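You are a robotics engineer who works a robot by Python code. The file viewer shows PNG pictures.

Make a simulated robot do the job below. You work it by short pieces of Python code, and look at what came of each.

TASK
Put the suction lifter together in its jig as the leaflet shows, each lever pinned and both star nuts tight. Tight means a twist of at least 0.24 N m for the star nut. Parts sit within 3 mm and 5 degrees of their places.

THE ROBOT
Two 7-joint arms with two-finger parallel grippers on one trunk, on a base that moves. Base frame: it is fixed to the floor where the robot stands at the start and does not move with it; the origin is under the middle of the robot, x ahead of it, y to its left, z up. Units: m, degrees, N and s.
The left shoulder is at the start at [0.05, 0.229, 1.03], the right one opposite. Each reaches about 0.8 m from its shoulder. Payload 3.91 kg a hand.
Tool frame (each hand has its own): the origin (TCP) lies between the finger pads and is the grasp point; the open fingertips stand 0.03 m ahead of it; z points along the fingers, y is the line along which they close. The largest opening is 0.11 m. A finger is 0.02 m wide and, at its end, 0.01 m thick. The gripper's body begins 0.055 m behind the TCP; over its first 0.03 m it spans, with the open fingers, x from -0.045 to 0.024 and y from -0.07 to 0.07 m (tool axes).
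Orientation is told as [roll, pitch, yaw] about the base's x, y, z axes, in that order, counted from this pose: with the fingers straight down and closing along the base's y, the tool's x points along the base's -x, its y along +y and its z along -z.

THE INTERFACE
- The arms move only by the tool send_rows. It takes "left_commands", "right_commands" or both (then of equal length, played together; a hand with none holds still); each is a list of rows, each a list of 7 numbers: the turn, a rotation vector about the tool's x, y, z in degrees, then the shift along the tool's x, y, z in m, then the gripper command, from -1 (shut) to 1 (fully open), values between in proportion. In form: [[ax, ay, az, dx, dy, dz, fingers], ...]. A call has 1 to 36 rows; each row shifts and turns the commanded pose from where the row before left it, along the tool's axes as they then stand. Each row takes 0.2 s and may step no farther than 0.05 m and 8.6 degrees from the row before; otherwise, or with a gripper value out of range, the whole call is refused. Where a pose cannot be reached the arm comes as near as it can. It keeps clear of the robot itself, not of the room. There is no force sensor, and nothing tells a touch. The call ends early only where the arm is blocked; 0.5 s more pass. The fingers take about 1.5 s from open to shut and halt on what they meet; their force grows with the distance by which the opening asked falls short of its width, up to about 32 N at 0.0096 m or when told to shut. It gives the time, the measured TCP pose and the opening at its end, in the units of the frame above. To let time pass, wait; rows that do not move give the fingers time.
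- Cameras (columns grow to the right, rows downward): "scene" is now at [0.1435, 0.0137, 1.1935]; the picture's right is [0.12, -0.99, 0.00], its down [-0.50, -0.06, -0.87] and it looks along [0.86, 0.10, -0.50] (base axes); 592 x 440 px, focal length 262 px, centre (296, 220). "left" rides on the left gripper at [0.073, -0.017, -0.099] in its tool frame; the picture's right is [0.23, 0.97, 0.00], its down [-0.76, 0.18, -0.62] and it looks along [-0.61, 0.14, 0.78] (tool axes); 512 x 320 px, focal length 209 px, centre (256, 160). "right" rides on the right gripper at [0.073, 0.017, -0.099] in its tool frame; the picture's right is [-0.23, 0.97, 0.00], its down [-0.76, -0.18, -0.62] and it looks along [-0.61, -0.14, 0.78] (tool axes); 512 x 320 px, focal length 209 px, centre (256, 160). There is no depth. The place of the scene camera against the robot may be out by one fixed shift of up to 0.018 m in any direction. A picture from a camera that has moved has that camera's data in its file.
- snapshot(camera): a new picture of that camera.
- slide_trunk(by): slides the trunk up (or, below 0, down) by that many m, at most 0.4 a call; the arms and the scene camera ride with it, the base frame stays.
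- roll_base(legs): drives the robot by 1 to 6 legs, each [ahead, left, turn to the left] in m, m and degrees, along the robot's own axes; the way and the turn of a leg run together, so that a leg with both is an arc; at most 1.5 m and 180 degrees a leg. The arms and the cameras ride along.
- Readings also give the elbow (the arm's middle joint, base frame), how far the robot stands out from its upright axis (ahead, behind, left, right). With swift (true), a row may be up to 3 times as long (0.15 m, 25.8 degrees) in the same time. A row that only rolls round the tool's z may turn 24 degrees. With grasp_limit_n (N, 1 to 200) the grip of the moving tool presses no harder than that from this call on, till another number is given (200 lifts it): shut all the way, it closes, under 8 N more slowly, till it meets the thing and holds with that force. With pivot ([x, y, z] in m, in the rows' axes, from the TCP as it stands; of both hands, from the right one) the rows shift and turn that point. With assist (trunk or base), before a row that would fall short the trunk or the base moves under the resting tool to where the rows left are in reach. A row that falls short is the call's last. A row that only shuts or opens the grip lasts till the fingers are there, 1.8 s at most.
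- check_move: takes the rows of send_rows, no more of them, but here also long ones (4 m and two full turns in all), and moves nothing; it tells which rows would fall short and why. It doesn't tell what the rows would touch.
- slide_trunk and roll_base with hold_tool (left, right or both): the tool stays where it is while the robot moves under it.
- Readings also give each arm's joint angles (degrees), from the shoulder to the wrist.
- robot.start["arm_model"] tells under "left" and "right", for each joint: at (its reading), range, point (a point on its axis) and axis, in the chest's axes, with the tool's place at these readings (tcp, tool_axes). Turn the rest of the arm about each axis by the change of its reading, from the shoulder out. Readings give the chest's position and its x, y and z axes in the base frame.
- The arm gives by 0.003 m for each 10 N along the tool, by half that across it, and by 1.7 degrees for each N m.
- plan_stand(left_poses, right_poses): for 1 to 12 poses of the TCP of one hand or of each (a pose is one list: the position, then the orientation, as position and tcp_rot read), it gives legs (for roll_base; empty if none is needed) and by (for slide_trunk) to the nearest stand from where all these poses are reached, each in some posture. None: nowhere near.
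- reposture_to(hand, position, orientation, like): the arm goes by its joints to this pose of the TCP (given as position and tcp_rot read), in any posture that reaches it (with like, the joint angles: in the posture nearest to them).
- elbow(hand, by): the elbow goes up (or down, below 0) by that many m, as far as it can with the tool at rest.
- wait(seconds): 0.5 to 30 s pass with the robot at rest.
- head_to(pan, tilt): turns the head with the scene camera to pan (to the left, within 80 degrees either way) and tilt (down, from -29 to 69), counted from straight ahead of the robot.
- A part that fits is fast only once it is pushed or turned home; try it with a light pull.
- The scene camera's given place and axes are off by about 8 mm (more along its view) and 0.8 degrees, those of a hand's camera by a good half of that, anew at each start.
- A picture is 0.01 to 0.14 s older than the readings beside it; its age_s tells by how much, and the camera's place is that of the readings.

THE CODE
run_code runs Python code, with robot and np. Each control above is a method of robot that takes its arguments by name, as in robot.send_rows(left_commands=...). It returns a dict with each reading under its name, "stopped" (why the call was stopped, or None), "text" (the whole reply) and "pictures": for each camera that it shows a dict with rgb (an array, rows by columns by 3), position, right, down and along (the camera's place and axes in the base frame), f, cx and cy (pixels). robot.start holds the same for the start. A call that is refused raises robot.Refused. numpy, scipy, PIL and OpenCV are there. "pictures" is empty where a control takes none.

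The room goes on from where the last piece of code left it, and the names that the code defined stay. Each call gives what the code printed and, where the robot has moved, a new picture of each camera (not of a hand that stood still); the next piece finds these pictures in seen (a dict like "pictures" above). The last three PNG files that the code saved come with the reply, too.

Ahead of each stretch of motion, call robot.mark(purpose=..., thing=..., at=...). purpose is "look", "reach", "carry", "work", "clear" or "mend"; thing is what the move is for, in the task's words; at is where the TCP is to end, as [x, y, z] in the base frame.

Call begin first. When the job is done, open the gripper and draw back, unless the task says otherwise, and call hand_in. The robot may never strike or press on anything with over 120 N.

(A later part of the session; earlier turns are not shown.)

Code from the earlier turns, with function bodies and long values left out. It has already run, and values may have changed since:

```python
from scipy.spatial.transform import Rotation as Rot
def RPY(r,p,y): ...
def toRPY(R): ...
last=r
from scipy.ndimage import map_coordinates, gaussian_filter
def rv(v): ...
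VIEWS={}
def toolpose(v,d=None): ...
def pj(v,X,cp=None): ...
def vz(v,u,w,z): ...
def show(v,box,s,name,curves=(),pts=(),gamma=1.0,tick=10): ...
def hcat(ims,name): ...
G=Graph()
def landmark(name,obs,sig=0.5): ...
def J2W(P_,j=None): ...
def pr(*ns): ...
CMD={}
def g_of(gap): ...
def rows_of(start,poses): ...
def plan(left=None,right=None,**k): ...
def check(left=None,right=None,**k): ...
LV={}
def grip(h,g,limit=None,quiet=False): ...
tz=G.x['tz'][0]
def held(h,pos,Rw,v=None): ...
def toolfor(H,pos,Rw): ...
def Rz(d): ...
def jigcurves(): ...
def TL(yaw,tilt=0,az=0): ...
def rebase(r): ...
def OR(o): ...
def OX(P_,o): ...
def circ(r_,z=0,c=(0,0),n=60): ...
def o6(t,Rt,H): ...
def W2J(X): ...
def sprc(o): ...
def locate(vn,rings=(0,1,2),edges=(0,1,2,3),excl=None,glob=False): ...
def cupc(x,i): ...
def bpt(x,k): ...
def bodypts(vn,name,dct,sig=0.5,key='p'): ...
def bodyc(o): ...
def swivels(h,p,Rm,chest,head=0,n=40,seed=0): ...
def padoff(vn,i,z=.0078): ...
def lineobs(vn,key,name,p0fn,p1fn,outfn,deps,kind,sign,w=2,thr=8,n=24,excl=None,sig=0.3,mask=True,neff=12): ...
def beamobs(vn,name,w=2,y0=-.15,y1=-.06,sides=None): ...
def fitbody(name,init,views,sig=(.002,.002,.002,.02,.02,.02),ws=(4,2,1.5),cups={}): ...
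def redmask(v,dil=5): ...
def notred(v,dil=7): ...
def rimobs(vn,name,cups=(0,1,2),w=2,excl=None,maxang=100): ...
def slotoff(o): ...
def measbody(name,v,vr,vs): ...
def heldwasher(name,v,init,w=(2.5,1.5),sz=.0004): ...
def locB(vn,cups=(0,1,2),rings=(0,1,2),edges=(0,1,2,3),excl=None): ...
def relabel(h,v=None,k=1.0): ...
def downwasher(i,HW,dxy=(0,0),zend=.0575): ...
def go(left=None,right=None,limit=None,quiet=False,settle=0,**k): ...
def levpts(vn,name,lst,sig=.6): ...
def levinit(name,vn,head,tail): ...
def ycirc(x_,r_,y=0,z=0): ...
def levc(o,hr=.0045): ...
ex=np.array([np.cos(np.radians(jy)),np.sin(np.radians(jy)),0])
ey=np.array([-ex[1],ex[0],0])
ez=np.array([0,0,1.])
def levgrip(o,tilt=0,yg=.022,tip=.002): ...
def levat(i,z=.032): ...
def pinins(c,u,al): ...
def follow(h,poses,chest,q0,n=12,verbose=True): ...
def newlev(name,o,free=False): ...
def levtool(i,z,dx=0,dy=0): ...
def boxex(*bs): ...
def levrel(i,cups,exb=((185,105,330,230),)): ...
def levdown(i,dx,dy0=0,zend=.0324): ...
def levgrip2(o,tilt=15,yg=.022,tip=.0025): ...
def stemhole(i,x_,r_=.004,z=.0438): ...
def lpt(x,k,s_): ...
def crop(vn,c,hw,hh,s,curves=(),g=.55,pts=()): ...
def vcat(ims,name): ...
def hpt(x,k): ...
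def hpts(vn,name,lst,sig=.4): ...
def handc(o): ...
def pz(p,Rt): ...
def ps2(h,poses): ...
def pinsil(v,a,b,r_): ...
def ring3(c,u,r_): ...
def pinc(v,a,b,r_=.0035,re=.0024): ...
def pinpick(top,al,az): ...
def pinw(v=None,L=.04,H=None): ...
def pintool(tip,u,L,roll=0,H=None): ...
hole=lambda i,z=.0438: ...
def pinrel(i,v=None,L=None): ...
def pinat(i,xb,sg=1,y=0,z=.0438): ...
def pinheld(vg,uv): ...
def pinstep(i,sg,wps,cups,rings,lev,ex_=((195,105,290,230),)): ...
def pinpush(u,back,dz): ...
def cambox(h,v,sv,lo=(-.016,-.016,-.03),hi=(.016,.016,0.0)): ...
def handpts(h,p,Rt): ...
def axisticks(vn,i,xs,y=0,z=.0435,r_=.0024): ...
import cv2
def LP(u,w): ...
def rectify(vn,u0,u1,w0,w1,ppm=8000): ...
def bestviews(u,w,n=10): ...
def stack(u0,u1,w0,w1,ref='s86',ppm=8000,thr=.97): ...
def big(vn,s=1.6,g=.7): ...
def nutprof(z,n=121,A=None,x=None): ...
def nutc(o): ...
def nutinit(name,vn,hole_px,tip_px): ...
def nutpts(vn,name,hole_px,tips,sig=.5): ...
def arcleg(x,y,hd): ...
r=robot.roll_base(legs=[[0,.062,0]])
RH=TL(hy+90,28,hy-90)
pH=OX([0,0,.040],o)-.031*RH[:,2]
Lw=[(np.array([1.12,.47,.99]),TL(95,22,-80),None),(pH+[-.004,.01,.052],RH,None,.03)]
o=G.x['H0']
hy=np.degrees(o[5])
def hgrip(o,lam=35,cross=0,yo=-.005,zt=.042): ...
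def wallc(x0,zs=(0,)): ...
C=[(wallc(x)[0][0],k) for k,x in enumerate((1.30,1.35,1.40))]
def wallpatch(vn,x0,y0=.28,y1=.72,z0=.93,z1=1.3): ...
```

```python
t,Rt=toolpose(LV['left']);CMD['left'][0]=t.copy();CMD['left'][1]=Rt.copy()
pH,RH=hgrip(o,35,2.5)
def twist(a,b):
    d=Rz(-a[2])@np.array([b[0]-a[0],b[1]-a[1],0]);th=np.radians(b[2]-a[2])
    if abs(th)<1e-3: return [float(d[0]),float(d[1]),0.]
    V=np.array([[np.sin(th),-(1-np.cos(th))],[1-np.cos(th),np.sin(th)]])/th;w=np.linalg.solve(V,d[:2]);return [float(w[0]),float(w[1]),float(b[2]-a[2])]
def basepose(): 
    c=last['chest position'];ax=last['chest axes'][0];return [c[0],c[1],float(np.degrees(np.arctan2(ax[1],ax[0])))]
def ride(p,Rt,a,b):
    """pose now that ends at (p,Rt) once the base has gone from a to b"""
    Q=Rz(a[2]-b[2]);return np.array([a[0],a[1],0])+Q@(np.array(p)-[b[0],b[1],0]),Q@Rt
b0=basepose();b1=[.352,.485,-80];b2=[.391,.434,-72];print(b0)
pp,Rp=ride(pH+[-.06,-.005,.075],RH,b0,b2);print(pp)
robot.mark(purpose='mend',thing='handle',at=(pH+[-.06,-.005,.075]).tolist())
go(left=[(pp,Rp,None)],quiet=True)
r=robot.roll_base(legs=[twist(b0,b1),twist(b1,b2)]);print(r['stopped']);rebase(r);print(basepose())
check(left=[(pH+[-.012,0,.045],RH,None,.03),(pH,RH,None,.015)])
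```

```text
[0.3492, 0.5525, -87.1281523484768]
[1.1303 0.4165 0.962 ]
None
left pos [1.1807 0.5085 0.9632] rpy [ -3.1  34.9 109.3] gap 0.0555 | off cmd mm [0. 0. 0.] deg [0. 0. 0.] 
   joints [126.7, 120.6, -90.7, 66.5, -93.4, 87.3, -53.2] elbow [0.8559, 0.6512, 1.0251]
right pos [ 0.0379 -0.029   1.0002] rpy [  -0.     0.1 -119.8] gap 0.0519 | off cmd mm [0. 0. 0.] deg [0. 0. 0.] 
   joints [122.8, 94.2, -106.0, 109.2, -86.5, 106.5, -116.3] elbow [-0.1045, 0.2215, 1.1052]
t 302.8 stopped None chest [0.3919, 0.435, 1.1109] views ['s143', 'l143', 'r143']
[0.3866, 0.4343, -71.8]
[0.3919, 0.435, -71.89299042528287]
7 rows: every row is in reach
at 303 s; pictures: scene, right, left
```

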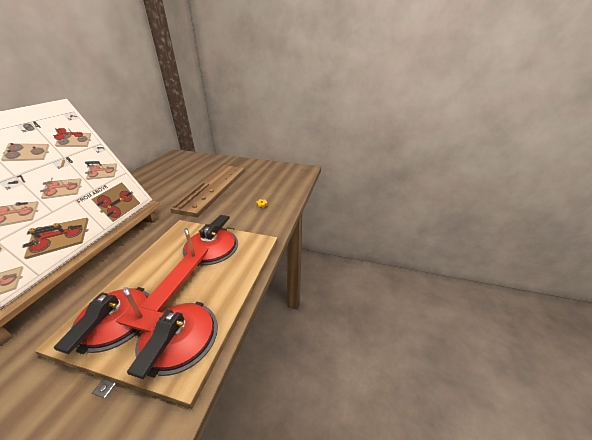

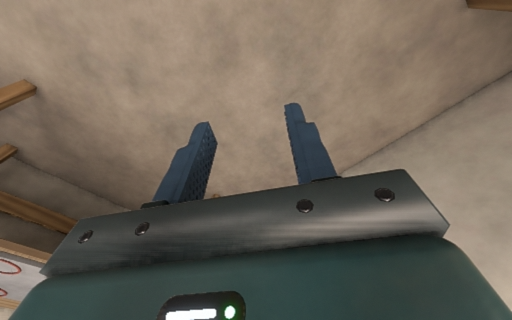

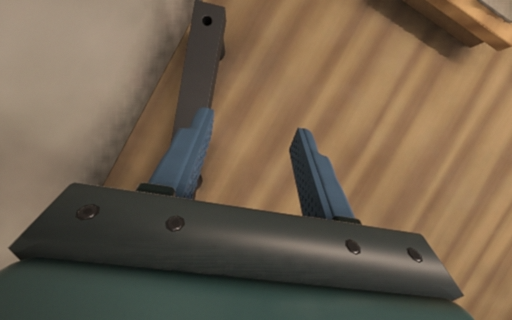

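```python
okc=None
for cr in(1,2,2.5):
    p_,R_=hgrip(o,35,cr);PP=plan(left=[(p_+[-.006,0,.045],R_,None,.03),(p_,R_,None,.015)])
    tx=robot.check_move(left_commands=rows_of(CMD['left'],PP['left']))['text'];print(cr,tx)
    if okc is None and tx.startswith('every'): okc=cr
pH,RH=hgrip(o,35,max(okc,1.5))
robot.mark(purpose='reach',thing='handle',at=pH.tolist())
go(left=[(pH+[-.006,0,.045],RH,None,.03),(pH,RH,None,.015)],settle=2)
print(held('left',o[:3],OR(o))[0])
show(LV['left'],(130,0,400,230),4,'a.png',handc(G.x['H0']),gamma=.6)
```

```text
1 every row is in reach
2 every row is in reach
2.5 every row is in reach
left pos [1.2413 0.5114 0.8868] rpy [ -2.1  34.9 109.8] gap 0.0555 | off cmd mm [ 0.3 -0.4 -0.3] deg [ 0.15 -0.17 -0.19] 
   joints [137.2, 106.9, -115.7, 32.1, -80.8, 76.7, -73.4] elbow [0.8989, 0.5927, 1.0545]
t 304.7 stopped None chest [0.3918, 0.4348, 1.1109] views ['s144', 'l144']
[-0.0283  0.0015  0.062 ]
at 305 s; pictures: scene, left, a.png
```

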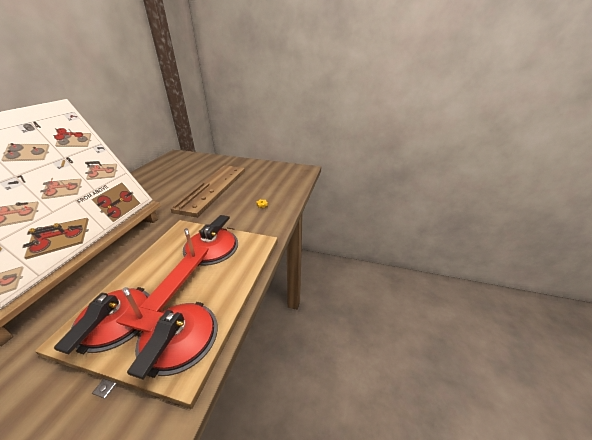

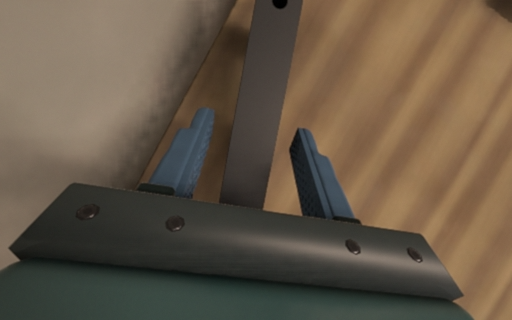

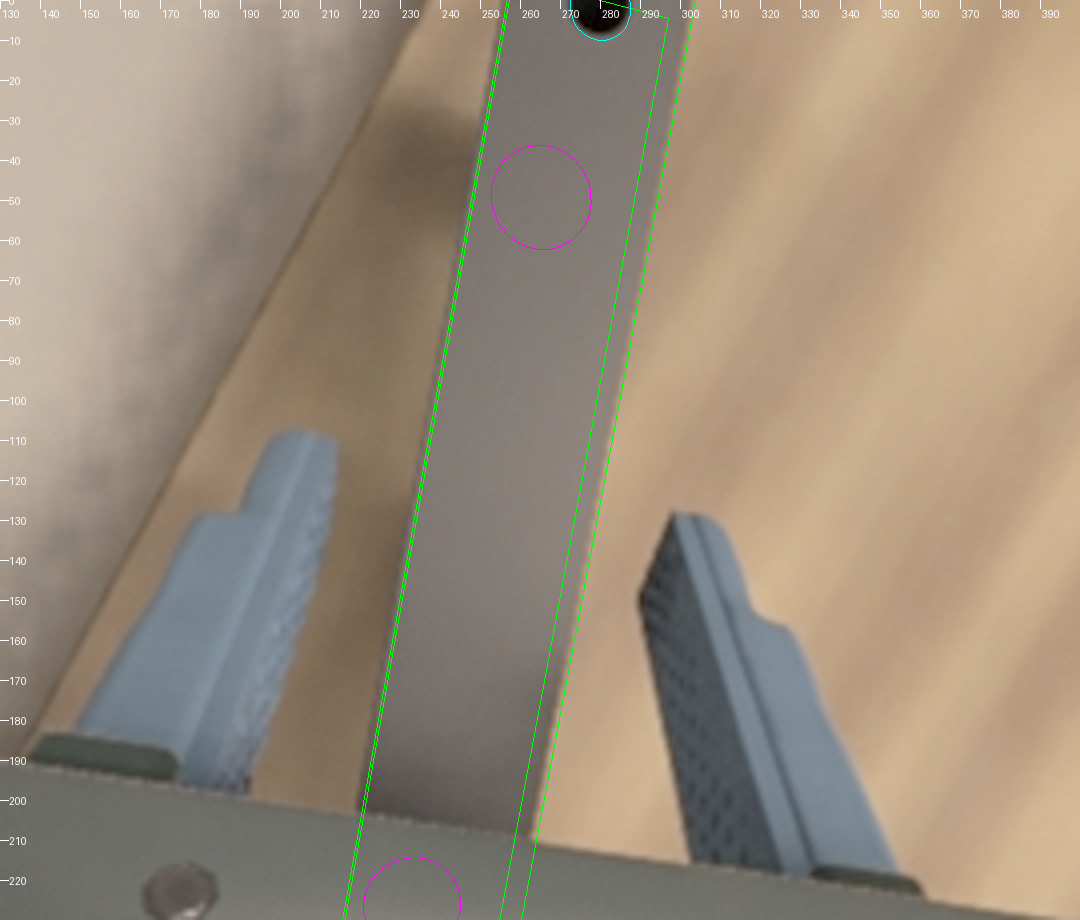

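```python
grip('left',-1,limit=200);vg=LV['left']
p0=CMD['left'][0].copy()
robot.mark(purpose='carry',thing='handle',at=[.78,.066,.93])
b0=basepose();bE=[.41,.15,0]
Rn=TL(hy+90-8,35,hy-90-8)
Lw=[(p0+[-.006,0,.02],None,None,.015),(p0+[-.05,-.005,.075],Rn,None,.03),(np.array([1.02,.47,1.04]),TL(70,35,-110),None,.035)]
check(left=Lw)
go(left=Lw,settle=1)
A=show(vg,(205,0,325,215),4.5,None,gamma=.6);B=show(LV['left'],(205,0,325,215),4.5,None,gamma=.6);hcat([A,B],'a.png')
```

```text
left pos [1.2413 0.5114 0.8869] rpy [ -2.1  34.9 109.8] gap 0.0277 | off cmd mm [ 0.3 -0.3 -0.2] deg [ 0.14 -0.16 -0.19] 
   joints [137.2, 106.9, -115.7, 32.1, -80.8, 76.8, -73.4] elbow [0.8989, 0.5927, 1.0545]
t 305.5 stopped None chest [0.3918, 0.4347, 1.1109] views ['s145', 'l145']
11 rows: every row is in reach
left pos [1.0205 0.4699 1.0391] rpy [ 0.2 34.8 70.4] gap 0.0276 | off cmd mm [ 0.5 -0.1 -0.9] deg [0.2 0.1 0.3] 
   joints [98.8, 128.5, -74.8, 91.1, -60.9, 101.1, -66.8] elbow [0.8101, 0.7051, 1.0864]
t 308.2 stopped None chest [0.3915, 0.435, 1.1057] views ['s146', 'l146']
at 308 s; pictures: scene, left, a.png
```

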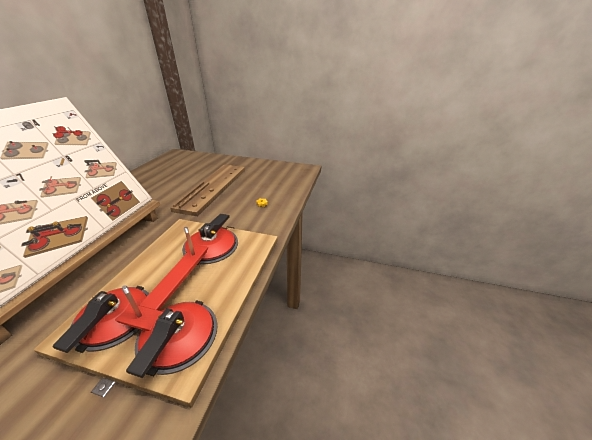

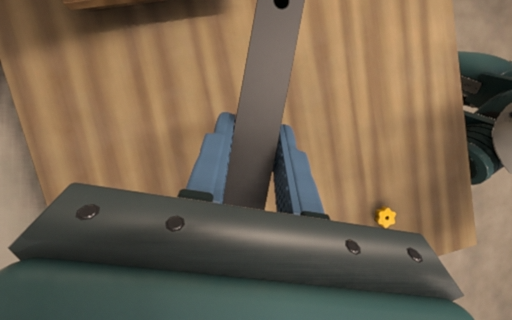

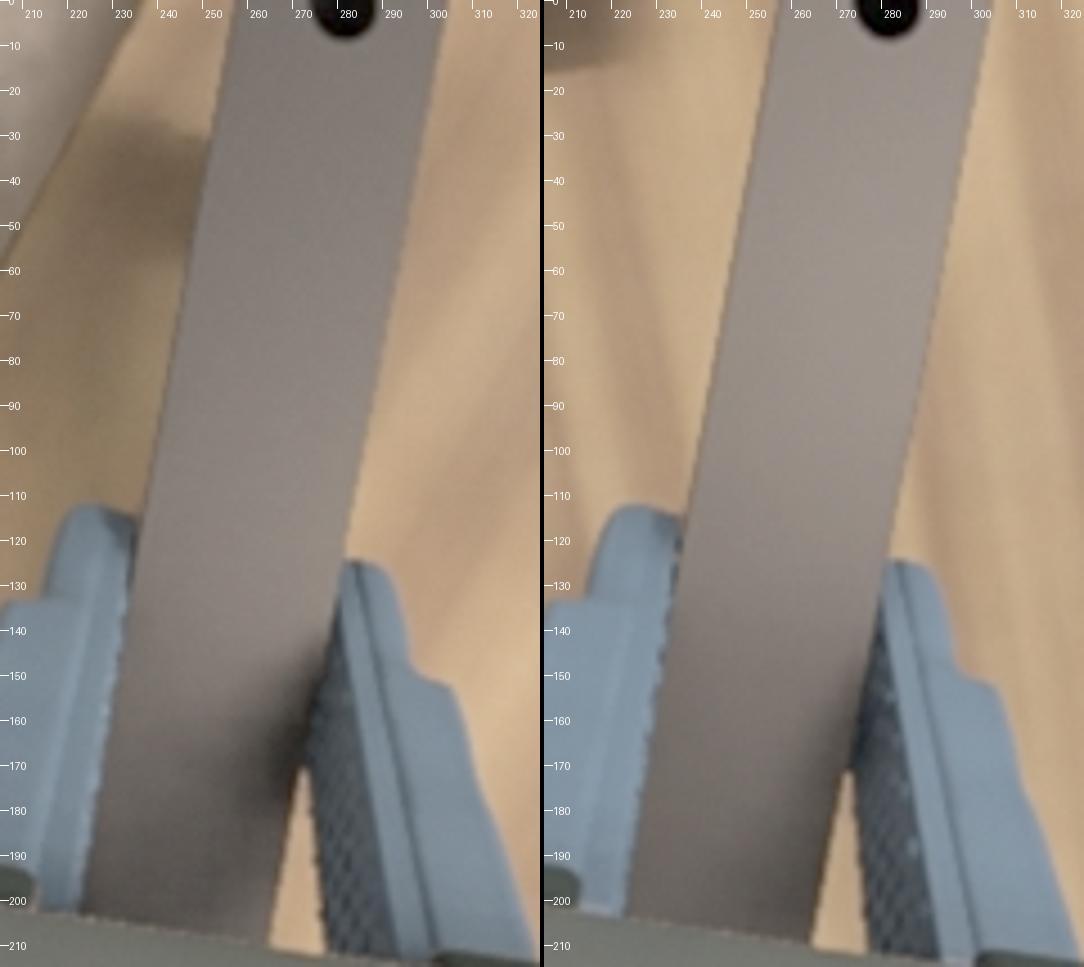

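```python
v=VIEWS['l145'];G.var('Hg',G.x['H0'],[.002,.002,.0003,.002,.002,.02])
hw=lambda s_,y_:(lambda x:np.array([s_*x['hand'][1],y_,x['hand'][3]]))
for it in range(2):
    lineobs('l145','HgR','Hg',hw(-1,-.075),hw(-1,-.018),[-1,0,0],['hand'],'rb',1,w=3,thr=4,mask=False)
    lineobs('l145','HgL','Hg',hw(1,-.075),hw(1,-.02),[1,0,0],['hand'],'rb',1,w=3,thr=4,mask=False)
    lineobs('l145','HgR2','Hg',hw(-1,.02),hw(-1,.036),[-1,0,0],['hand'],'rb',1,w=3,thr=4,mask=False,n=10)
    G.solve(free=['Hg','hand'])
G.report('Hg');pr('Hg','hand')
HH=held('left',G.x['Hg'][:3],OR(G.x['Hg']),v);print(HH[0],Rot.from_matrix(HH[1]).as_euler('xyz',degrees=True))
ctr=HH[0]+HH[1]@[0,0,.05];print('bar centre in tool',ctr,'x axis in tool',HH[1][:,0])
def holeedge(vn):
    a=VIEWS[vn]['rgb'][:14,268:296].mean(2);return a.round()
A=show('l145',(250,0,310,30),14,None,handc(G.x['Hg']),gamma=.6);B=show('l144',(250,0,310,30),14,None,handc(G.x['H0']),gamma=.6);hcat([A,B],'a.png')
print([J2W([0,.1103,0]),J2W([0,-.0493,0])],[OX(bpt(G.x,('studt',k)),G.x['BJ']) for k in(0,1)],[OX(bpt(G.x,('studb',k)),G.x['BJ']) for k in(0,1)])
```

```text
('l145', 'HgR') 24 rms 0.39 med -0.18
('l145', 'HgL') 24 rms 0.59 med 0.05
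('l145', 'HgR2') 10 rms 0.89 med 0.02
Hg [ 1.246   0.5     0.8197 -0.0001 -0.0001  0.365 ] +- [0.0007 0.0019 0.0003 0.002  0.002  0.001 ]
hand [0.0951 0.0138 0.0403 0.0607 0.011 ] +- [0.0003 0.0001 0.0007 0.0003 0.01  ]
[-0.0283  0.0016  0.0622] [-145.0681   -1.4145  -90.9411]
bar centre in tool [0.0003 0.0001 0.0212] x axis in tool [-0.0164 -0.9996  0.0247]
[array([0.7758, 0.1335, 0.8362]), array([ 0.7836, -0.0259,  0.8362])] [array([0.7764, 0.1341, 0.9343]), array([ 0.784 , -0.0253,  0.9348])] [array([0.776 , 0.1338, 0.8632]), array([ 0.7836, -0.0256,  0.8621])]
at 308 s; pictures: a.png
```

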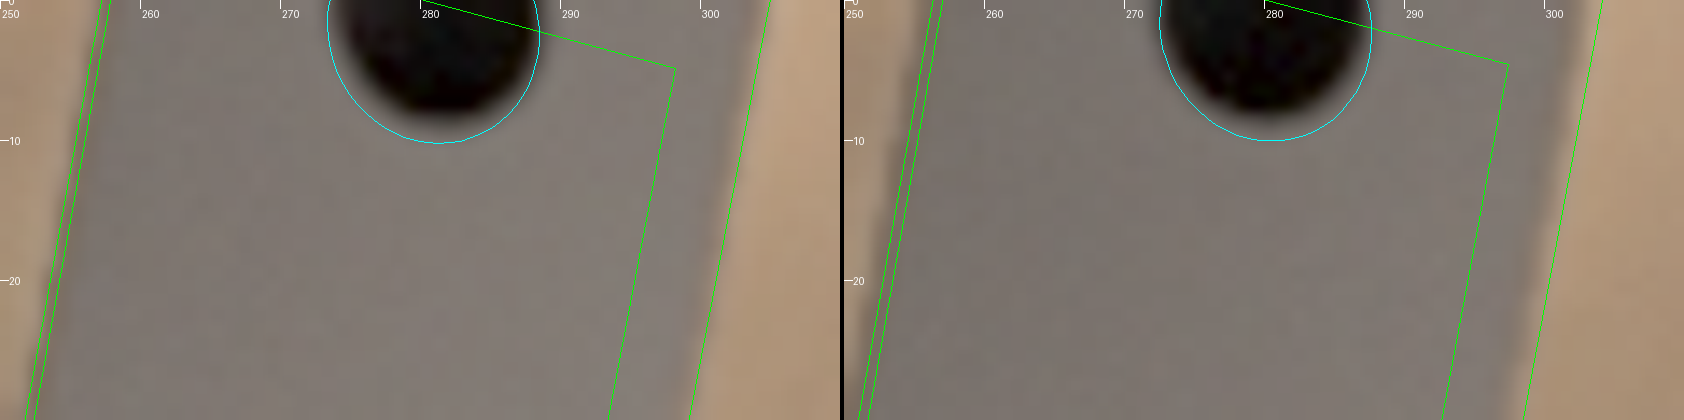

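```python
ST=[np.array([.7764,.1341,.9343]),np.array([.784,-.0253,.9348])]
locB('r137',rings=(1,2),excl=boxex((195,105,290,230)))
def studc(k): return [(circ(.004,ST[k][2]-.002,ST[k][:2]),0),(circ(.003,ST[k][2],ST[k][:2]),2)]
vcat([hcat([crop(k,ST[0],16,16,13,studc(0),g=1.2) for k in('l88','l89','l95','l96')],'t.png'),hcat([crop(k,ST[1],16,16,13,studc(1),g=1.2) for k in('r114','r128','r132','r137')],'t.png')],'a.png')
```

```text
r137 n 43 mad 0.99 d [-0.9  1.5 -1.1] sd [0.1 0.2 0.2] pose [ 0.9437 -0.0633  0.9212] ('off cmd', array([-1.3,  1.7, -0.8]))
at 308 s; pictures: t.png, a.png
```

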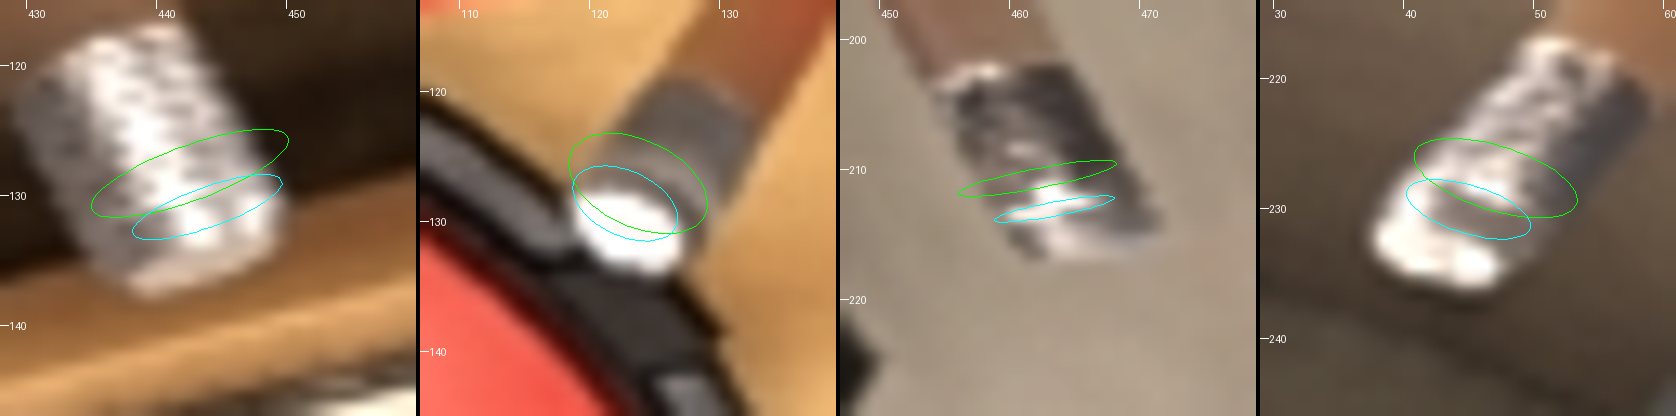

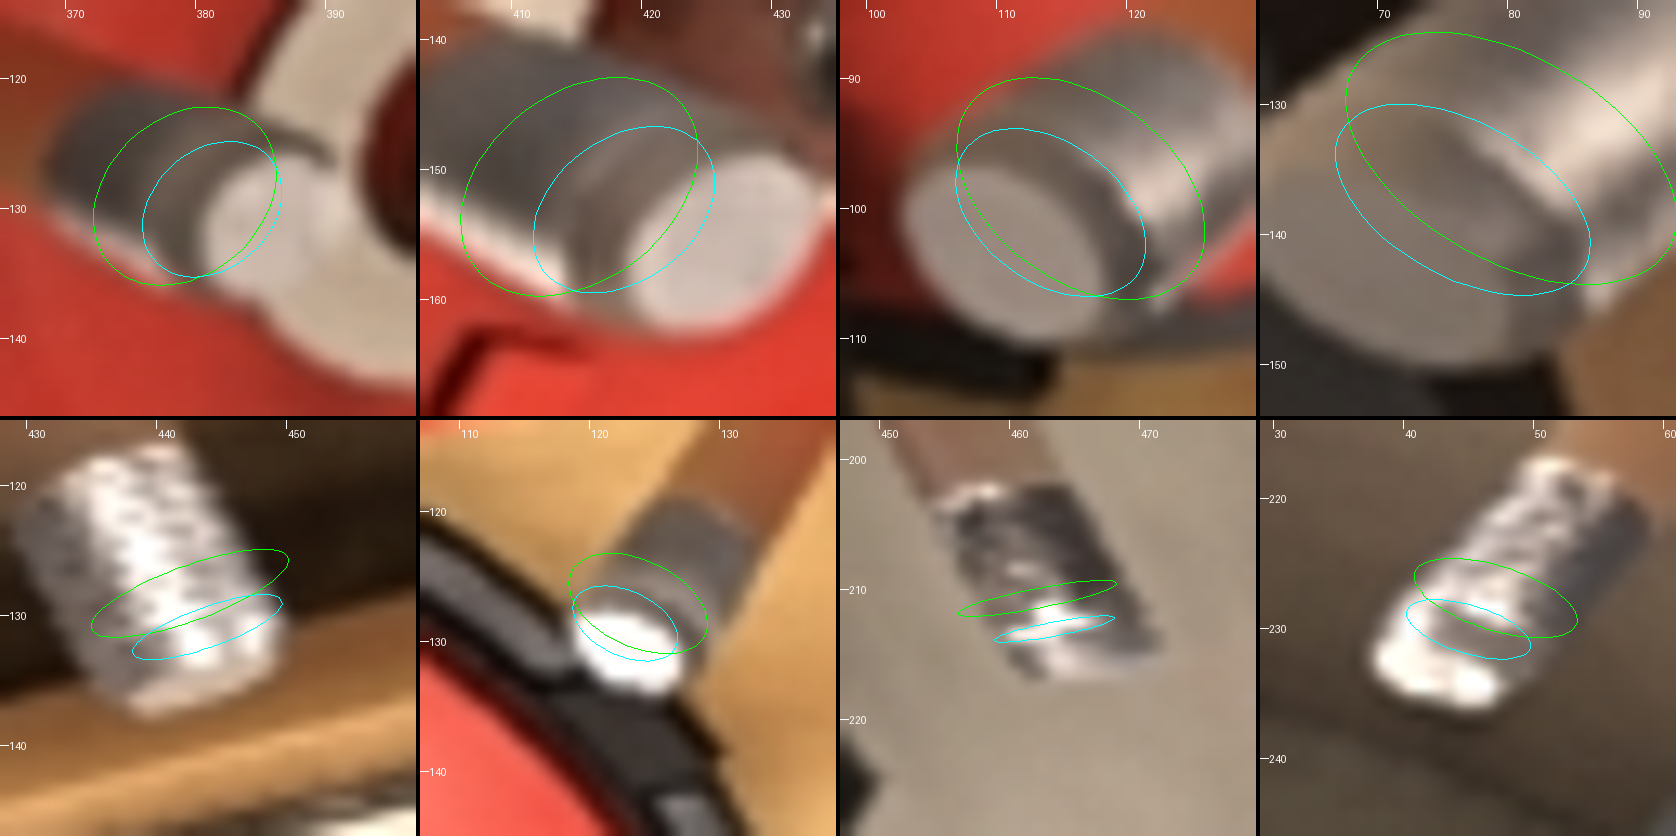

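```python
landmark('st0',{'l88':(386.0,132.0),'l89':(426.0,155.8),'l95':(110.3,103.2),'l96':(69.8,142.2)},.5)
landmark('st1',{'r114':(443.0,135.2),'r128':(122.8,130.7),'r132':(465.3,215.6),'r137':(42.6,233.3)},.5)
G.solve(free=['st0','st1']);pr('st0','st1');G.report('st0');G.report('st1')
ST=[G.x['st0'].copy(),G.x['st1'].copy()];print([(W2J(s)*1000).round(2) for s in ST],np.linalg.norm(ST[0]-ST[1]))
# held pose: pads mostly square the bar up
ctr=HH[0]+HH[1]@[0,-.0006,.05];xa=HH[1][:,0];xt=np.array([0,-1.,0]);ax=np.cross(xa,xt);print('mismatch',np.degrees(np.linalg.norm(ax)),np.degrees(HH[1].T@ax))
Rm=rv(.75*ax)@HH[1];HH=(ctr*[1,0,1]-Rm@[0,0,.05],Rm)
def htool(z,dx=0,dy=0,dyaw=0):
    c=(ST[0]+ST[1])/2;d=ST[0]-ST[1];yw=np.degrees(np.arctan2(d[1],d[0]))-90+dyaw
    return toolfor(HH,np.r_[c[:2],z]+dx*ex+dy*ey,Rz(yw))
p1,R1=htool(.9425);print(p1,toRPY(R1))
Lw=[(np.array([.88,.27,1.045]),TL(85,35,-95),None,.035),(p1+[.004,.02,.022],R1,None,.03),(p1,R1,None,.012)]
check(left=Lw+[(*htool(.8625),None)])
follow('left',[(str(i),(Rz(71.9)@(w[0]-[.3915,.435,0])),Rz(71.9)@w[1]) for i,w in enumerate(Lw+[htool(.8625)])],np.array([0,0,1.106]),last['left_joint angles'])
```

```text
st0 [0.7762 0.1338 0.9379] +- [0.0001 0.0001 0.0001]
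st1 [ 0.7837 -0.026   0.9372] +- [0.0003 0.0002 0.0002]
('l88', 'st0') 2 rms 0.81 med -0.68
('l89', 'st0') 2 rms 0.05 med -0.02
('l95', 'st0') 2 rms 0.14 med -0.14
('l96', 'st0') 2 rms 0.58 med 0.50
('r114', 'st1') 2 rms 2.42 med 0.36
('r128', 'st1') 2 rms 0.25 med -0.24
('r132', 'st1') 2 rms 0.73 med 0.71
('r137', 'st1') 2 rms 1.29 med 1.14
[array([  0.45, 110.48, 101.63]), array([  0.15, -49.47, 100.92])] 0.159951228895354
mismatch 1.6986409057308307 [-0.     -1.6982  0.0383]
[0.7792 0.0668 1.0097] [-0.5181 34.9192 92.404 ]
20 rows: every row is in reach
   0         [ 78. 120. -61. 130. -68.  65. -10.] err 0.000 minmargin 14 minj6 65 elbow [-0.08  0.51  1.14]
   1         [  74.   69.  -54.  126. -105.   83.   38.] err 0.000 minmargin 11 minj6 64 elbow [0.17 0.51 1.08]
   2         [  82.   68.  -69.  123. -107.   76.   40.] err 0.000 minmargin 19 minj6 76 elbow [0.18 0.51 1.1 ]
   3         [  75.   70.  -77.  124. -118.   65.   43.] err 0.000 minmargin 20 minj6 65 elbow [0.17 0.51 1.08]
at 308 s; pictures: scene
```

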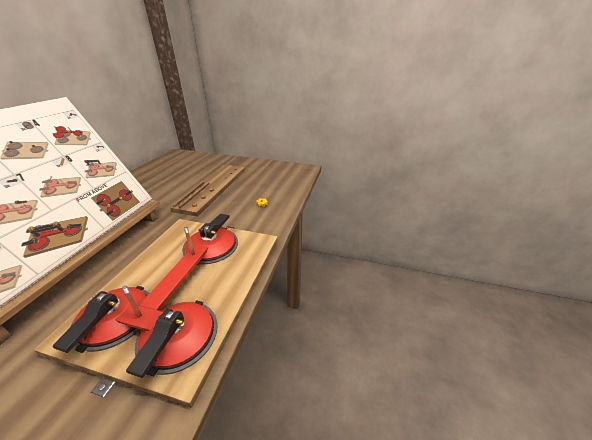

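```python
go(left=Lw,settle=2)
v=LV['left'];vn=v['name']
def hex_(q): return (np.abs(q[:,0]-(280-0.185*q[:,1]))<32)|boxex((185,105,330,230))(q)
locB(vn,rings=(0,1,2),excl=hex_)
def hrel():
    t,Rt=toolpose(LV['left']);o=o6(t,Rt,HH)
    for k,s_ in((0,1),(1,-1)): print('foot',k,((W2J(OX([0,s_*.08,0],o))-W2J(ST[k]))*1000).round(2))
    print('tilt',np.degrees(o[3:5]).round(2));return o
o=hrel();sv=LV['scene'];locate(sv['name'],rings=(0,1,2),excl=notred(sv,3))
G.x['hand'][4]=.012
hcat([crop(sv['name'],ST[k]+[0,0,.01],26,30,15,handc(o)+studc(k),g=.6) for k in(0,1)],'a.png')
show(vn,(100,0,430,215),4,'b.png',handc(o)+jigcurves(),gamma=.7)
```

```text
left pos [0.7794 0.0667 1.0085] rpy [-0.5 34.8 92.5] gap 0.0276 | off cmd mm [ 0.2 -0.1 -1.2] deg [0.11 0.06 0.04] 
   joints [86.3, 68.9, -74.8, 123.3, -107.0, 73.7, 40.4] elbow [0.934, 0.4233, 1.1111]
t 312.4 stopped None chest [0.3918, 0.4355, 1.1133] views ['s147', 'l147']
l147 n 108 mad 0.15 d [0.3 0.2 0.4] sd [0.2 0.2 0.2] pose [0.7797 0.0669 1.0089] ('off cmd', array([ 0.5,  0.1, -0.8]))
foot 0 [0.36 0.3  3.96]
foot 1 [0.64 0.25 4.29]
tilt [0.13 0.02]
s147 n 239 mad 0.87 d [ 2.6  3.2 -1.1] sd [0.4 0.4 0.5] pose [0.4375 0.3042 1.265 ]
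at 312 s; pictures: scene, left, a.png, b.png
```

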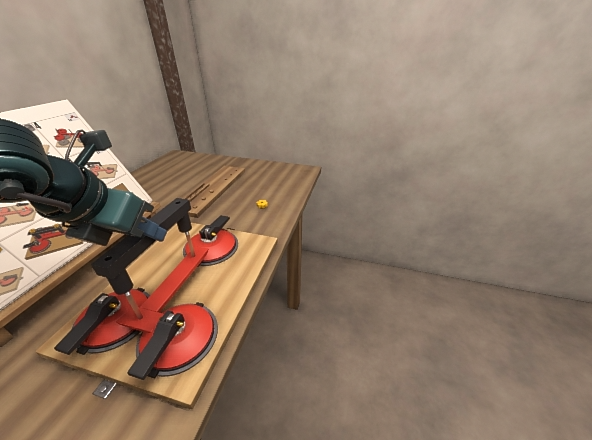

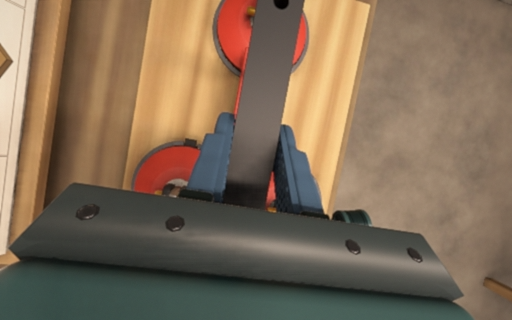

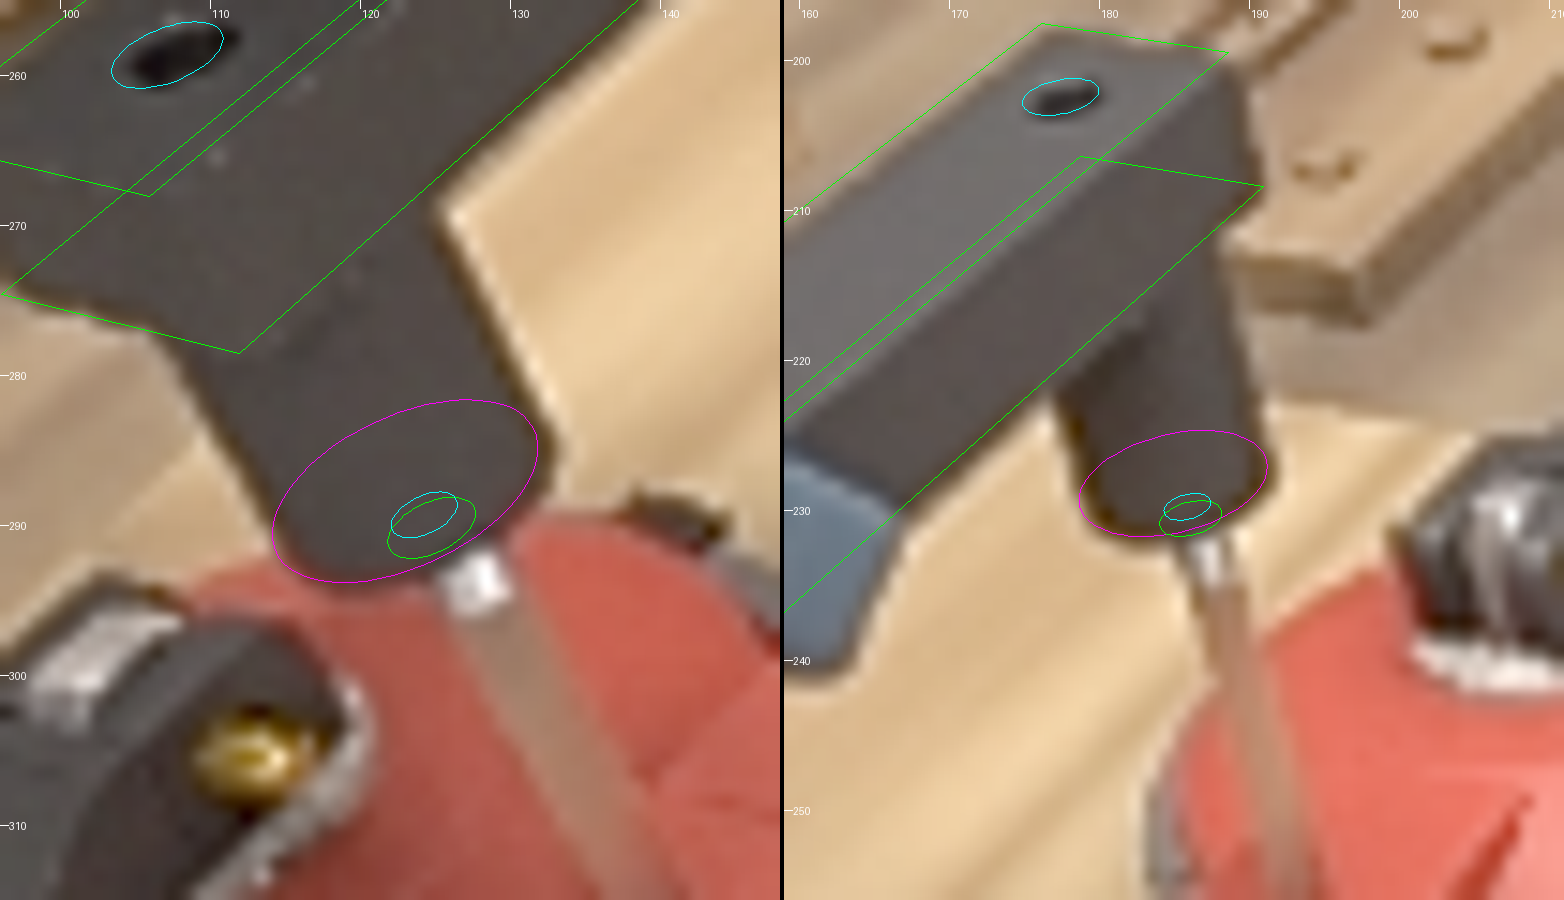

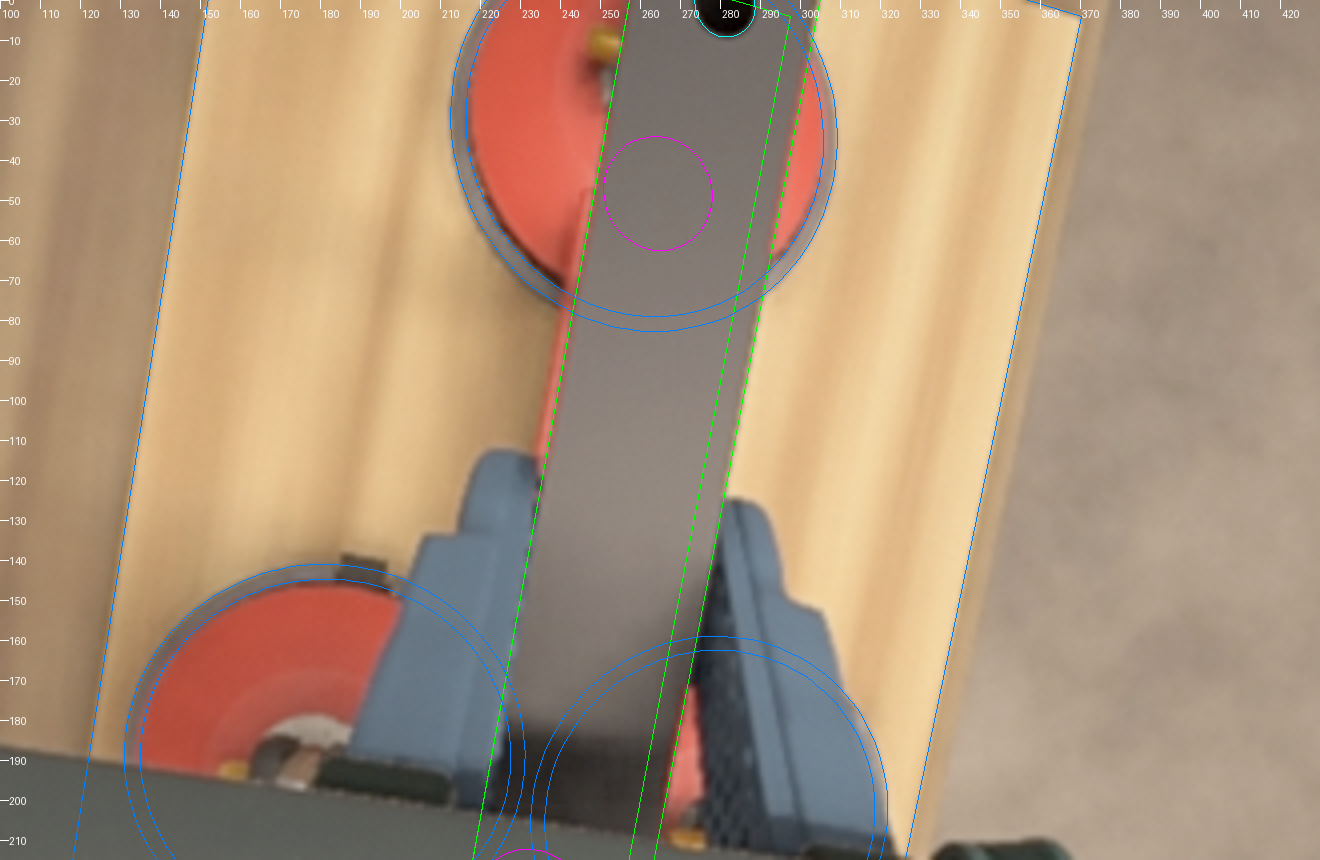

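```python
p0=CMD['left'][0].copy();dl=-.0005*ex-.00025*ey
go(left=[(p0+dl-.002*ez,None,None,.002),(p0+dl-.011*ez,None,None,.003)],settle=2)
vn=LV['left']['name'];locB(vn,rings=(0,1,2),excl=hex_);o=hrel();sv=LV['scene'];locate(sv['name'],rings=(0,1,2),excl=notred(sv,3))
hcat([crop(sv['name'],ST[k],26,30,10,handc(o),g=.6) for k in(0,1)]+[show(vn,(250,0,310,30),8,None,handc(o),gamma=.6)],'a.png')
```

```text
left pos [0.7778 0.0658 0.998 ] rpy [-0.5 34.8 92.5] gap 0.0276 | off cmd mm [-0.9 -0.7 -0.7] deg [0.16 0.05 0.06] 
   joints [84.8, 69.1, -75.4, 123.7, -108.6, 72.5, 41.0] elbow [0.9307, 0.4236, 1.1038]
t 314.1 stopped None chest [0.3919, 0.4355, 1.1132] views ['s148', 'l148']
l148 n 107 mad 0.32 d [ 0.6  1.  -0.1] sd [0.2 0.2 0.2] pose [0.7785 0.0668 0.9979] ('off cmd', array([-0.3,  0.3, -0.8]))
foot 0 [-0.85  0.3  -6.9 ]
foot 1 [-0.56  0.25 -6.77]
tilt [ 0.21 -0.01]
s148 n 221 mad 0.76 d [ 1.9  3.4 -1.2] sd [0.4 0.4 0.5] pose [0.4368 0.3043 1.2648]
at 314 s; pictures: scene, left, a.png
```

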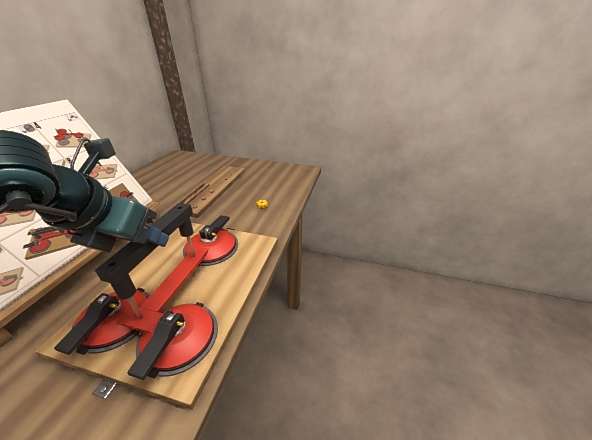

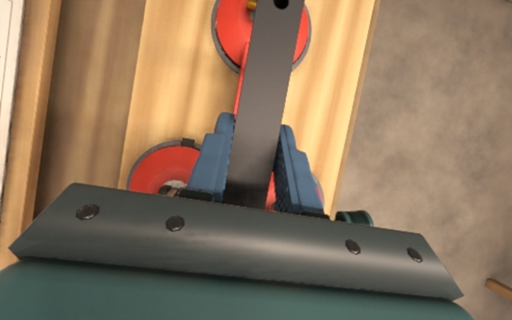

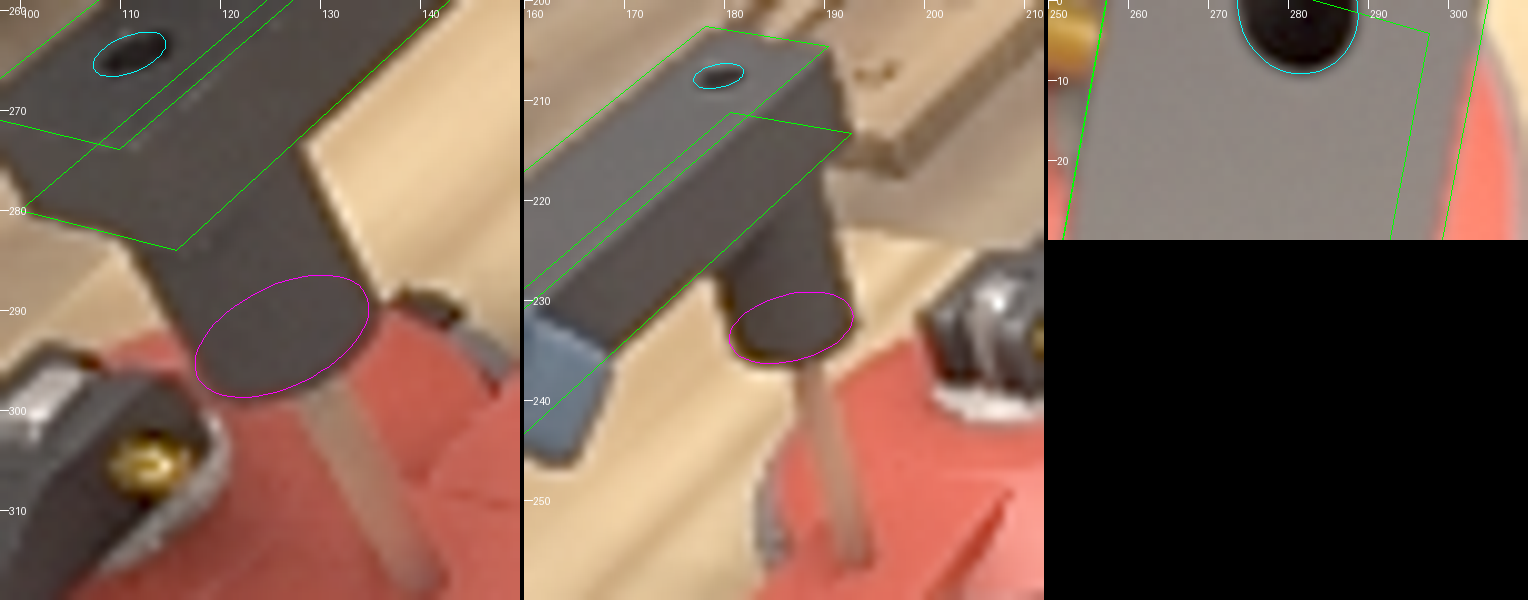

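```python
p0=CMD['left'][0].copy();dl=.0004*ex-.0001*ey
go(left=[(p0+dl-.008*ez,None,None,.005),(p0+dl-.058*ez,None,None,.009),(p0+dl-.0667*ez,None,None,.003)],settle=2)
vn=LV['left']['name'];locB(vn,rings=(0,1,2),excl=hex_);o=hrel();sv=LV['scene'];locate(sv['name'],rings=(0,1,2),excl=notred(sv,3));print('foot z',o[2])
hcat([crop(sv['name'],ST[k]-[0,0,.04],32,42,9,handc(o),g=.6) for k in(0,1)]+[show(vn,(250,0,310,30),8,None,handc(o),gamma=.6)],'a.png')
```

```text
left pos [0.7787 0.0654 0.9325] rpy [-0.6 35.  92.5] gap 0.0276 | off cmd mm [-0.4 -1.   0.5] deg [-0.1  -0.11  0.14] 
   joints [76.3, 69.6, -79.2, 124.1, -118.8, 64.5, 43.7] elbow [0.9335, 0.4297, 1.0869]
t 317.1 stopped None chest [0.3916, 0.4358, 1.1132] views ['s149', 'l149']
l149 n 97 mad 0.26 d [0.5 0.9 0.9] sd [0.1 0.1 0.1] pose [0.7792 0.0664 0.9334] ('off cmd', array([ 0. , -0.1,  1.4]))
foot 0 [ -0.07  -0.5  -71.81]
foot 1 [  0.26  -0.55 -70.85]
tilt [-0.08 -0.12]
s149 n 226 mad 0.74 d [ 1.8  3.5 -1.2] sd [0.4 0.4 0.5] pose [0.4364 0.3048 1.2649] 
foot z 0.866178001765658
at 317 s; pictures: scene, left, a.png
```

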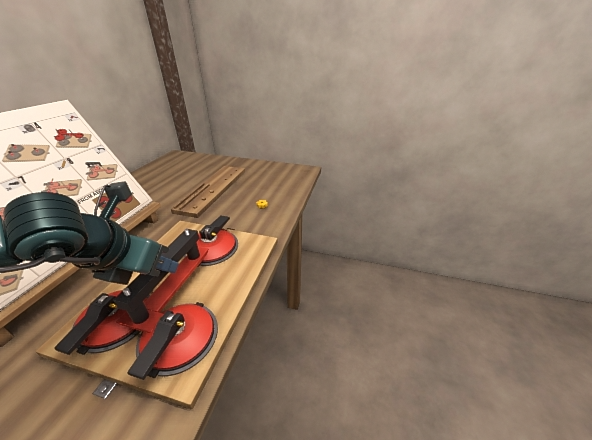

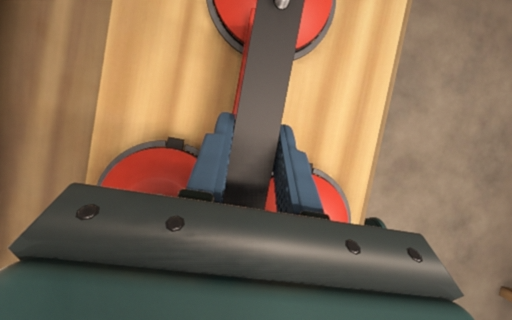

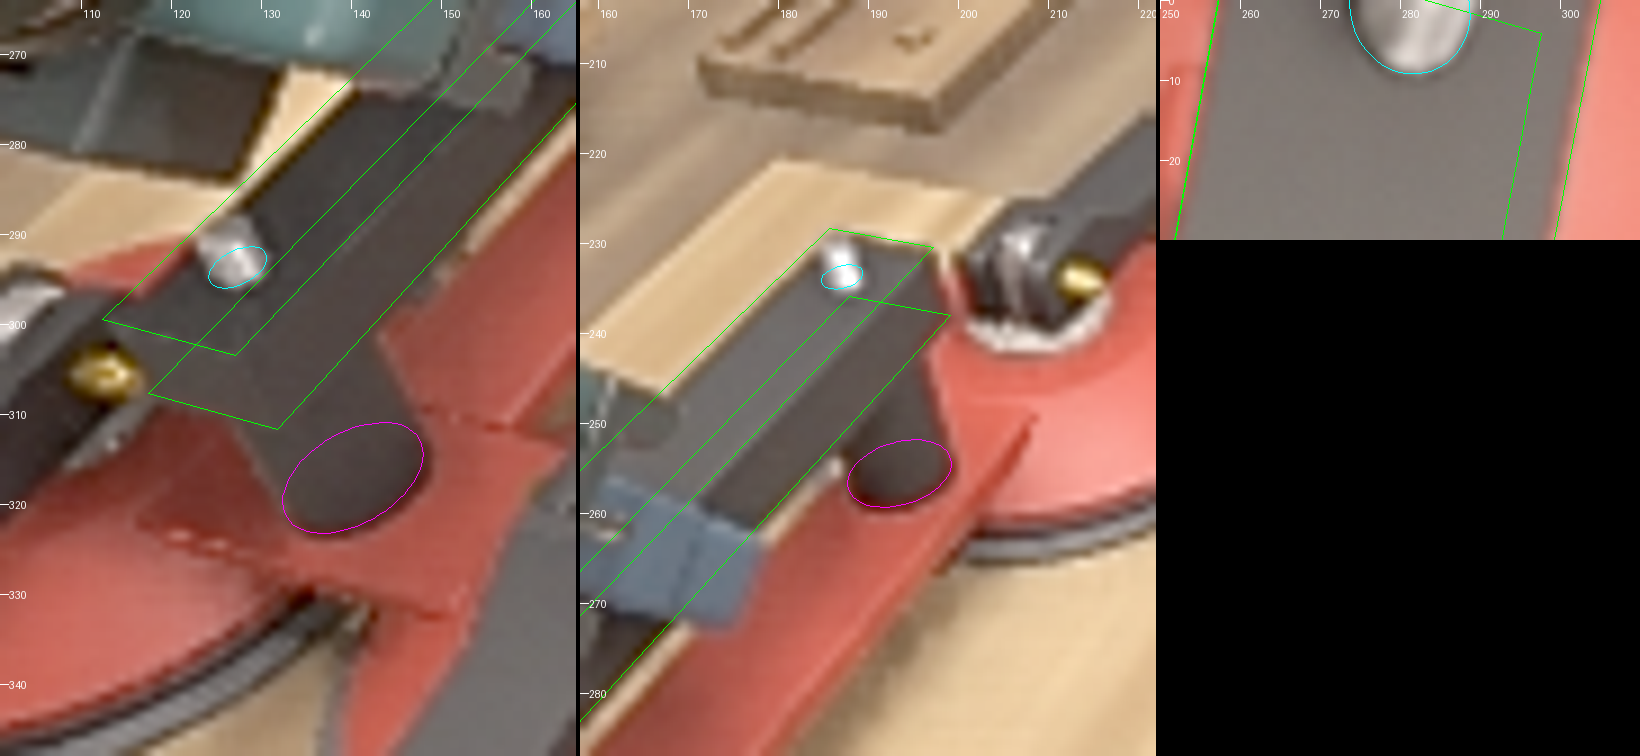

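```python
G.var('HJ',o,[.001]*3+[.01]*3)
b0=basepose();bE=[.40,.19,0]
pp,Rp=ride([.735,.65,.985],RPY(0,0,258),b0,bE);print(pp,toRPY(Rp))
robot.mark(purpose='clear',thing='handle',at=pp.tolist())
grip('left',g_of(.052),quiet=True)
p0=CMD['left'][0].copy()
Lw=[(p0+[0,.012,.04],None,None,.03),(np.array([.83,.17,1.0]),TL(130,18,-80),None),(pp,Rp,None)]
check(left=Lw)
go(left=Lw)
sv=LV['scene'];locate(sv['name'],rings=(0,1,2),excl=notred(sv,3))
show(sv,(50,190,290,400),5,'a.png',gamma=.7)
```

```text
[0.933  0.2605 0.985 ] [   0.        0.     -173.8749]
17 rows: every row is in reach
left pos [0.933  0.2594 0.9845] rpy [   0.1    0.  -173.9] gap 0.0517 | off cmd mm [-0.  -1.1 -0.5] deg [-0.1  -0.02  0.02] 
   joints [80.1, 93.8, -68.7, 112.6, -85.0, 100.1, 97.5] elbow [0.9214, 0.5548, 1.118]
t 321.8 stopped None chest [0.3918, 0.4355, 1.1132] views ['s151', 'l151']
s151 n 246 mad 0.69 d [ 2.   3.7 -1.1] sd [0.4 0.4 0.5] pose [0.4368 0.3047 1.2649]
at 322 s; pictures: scene, left, a.png
```

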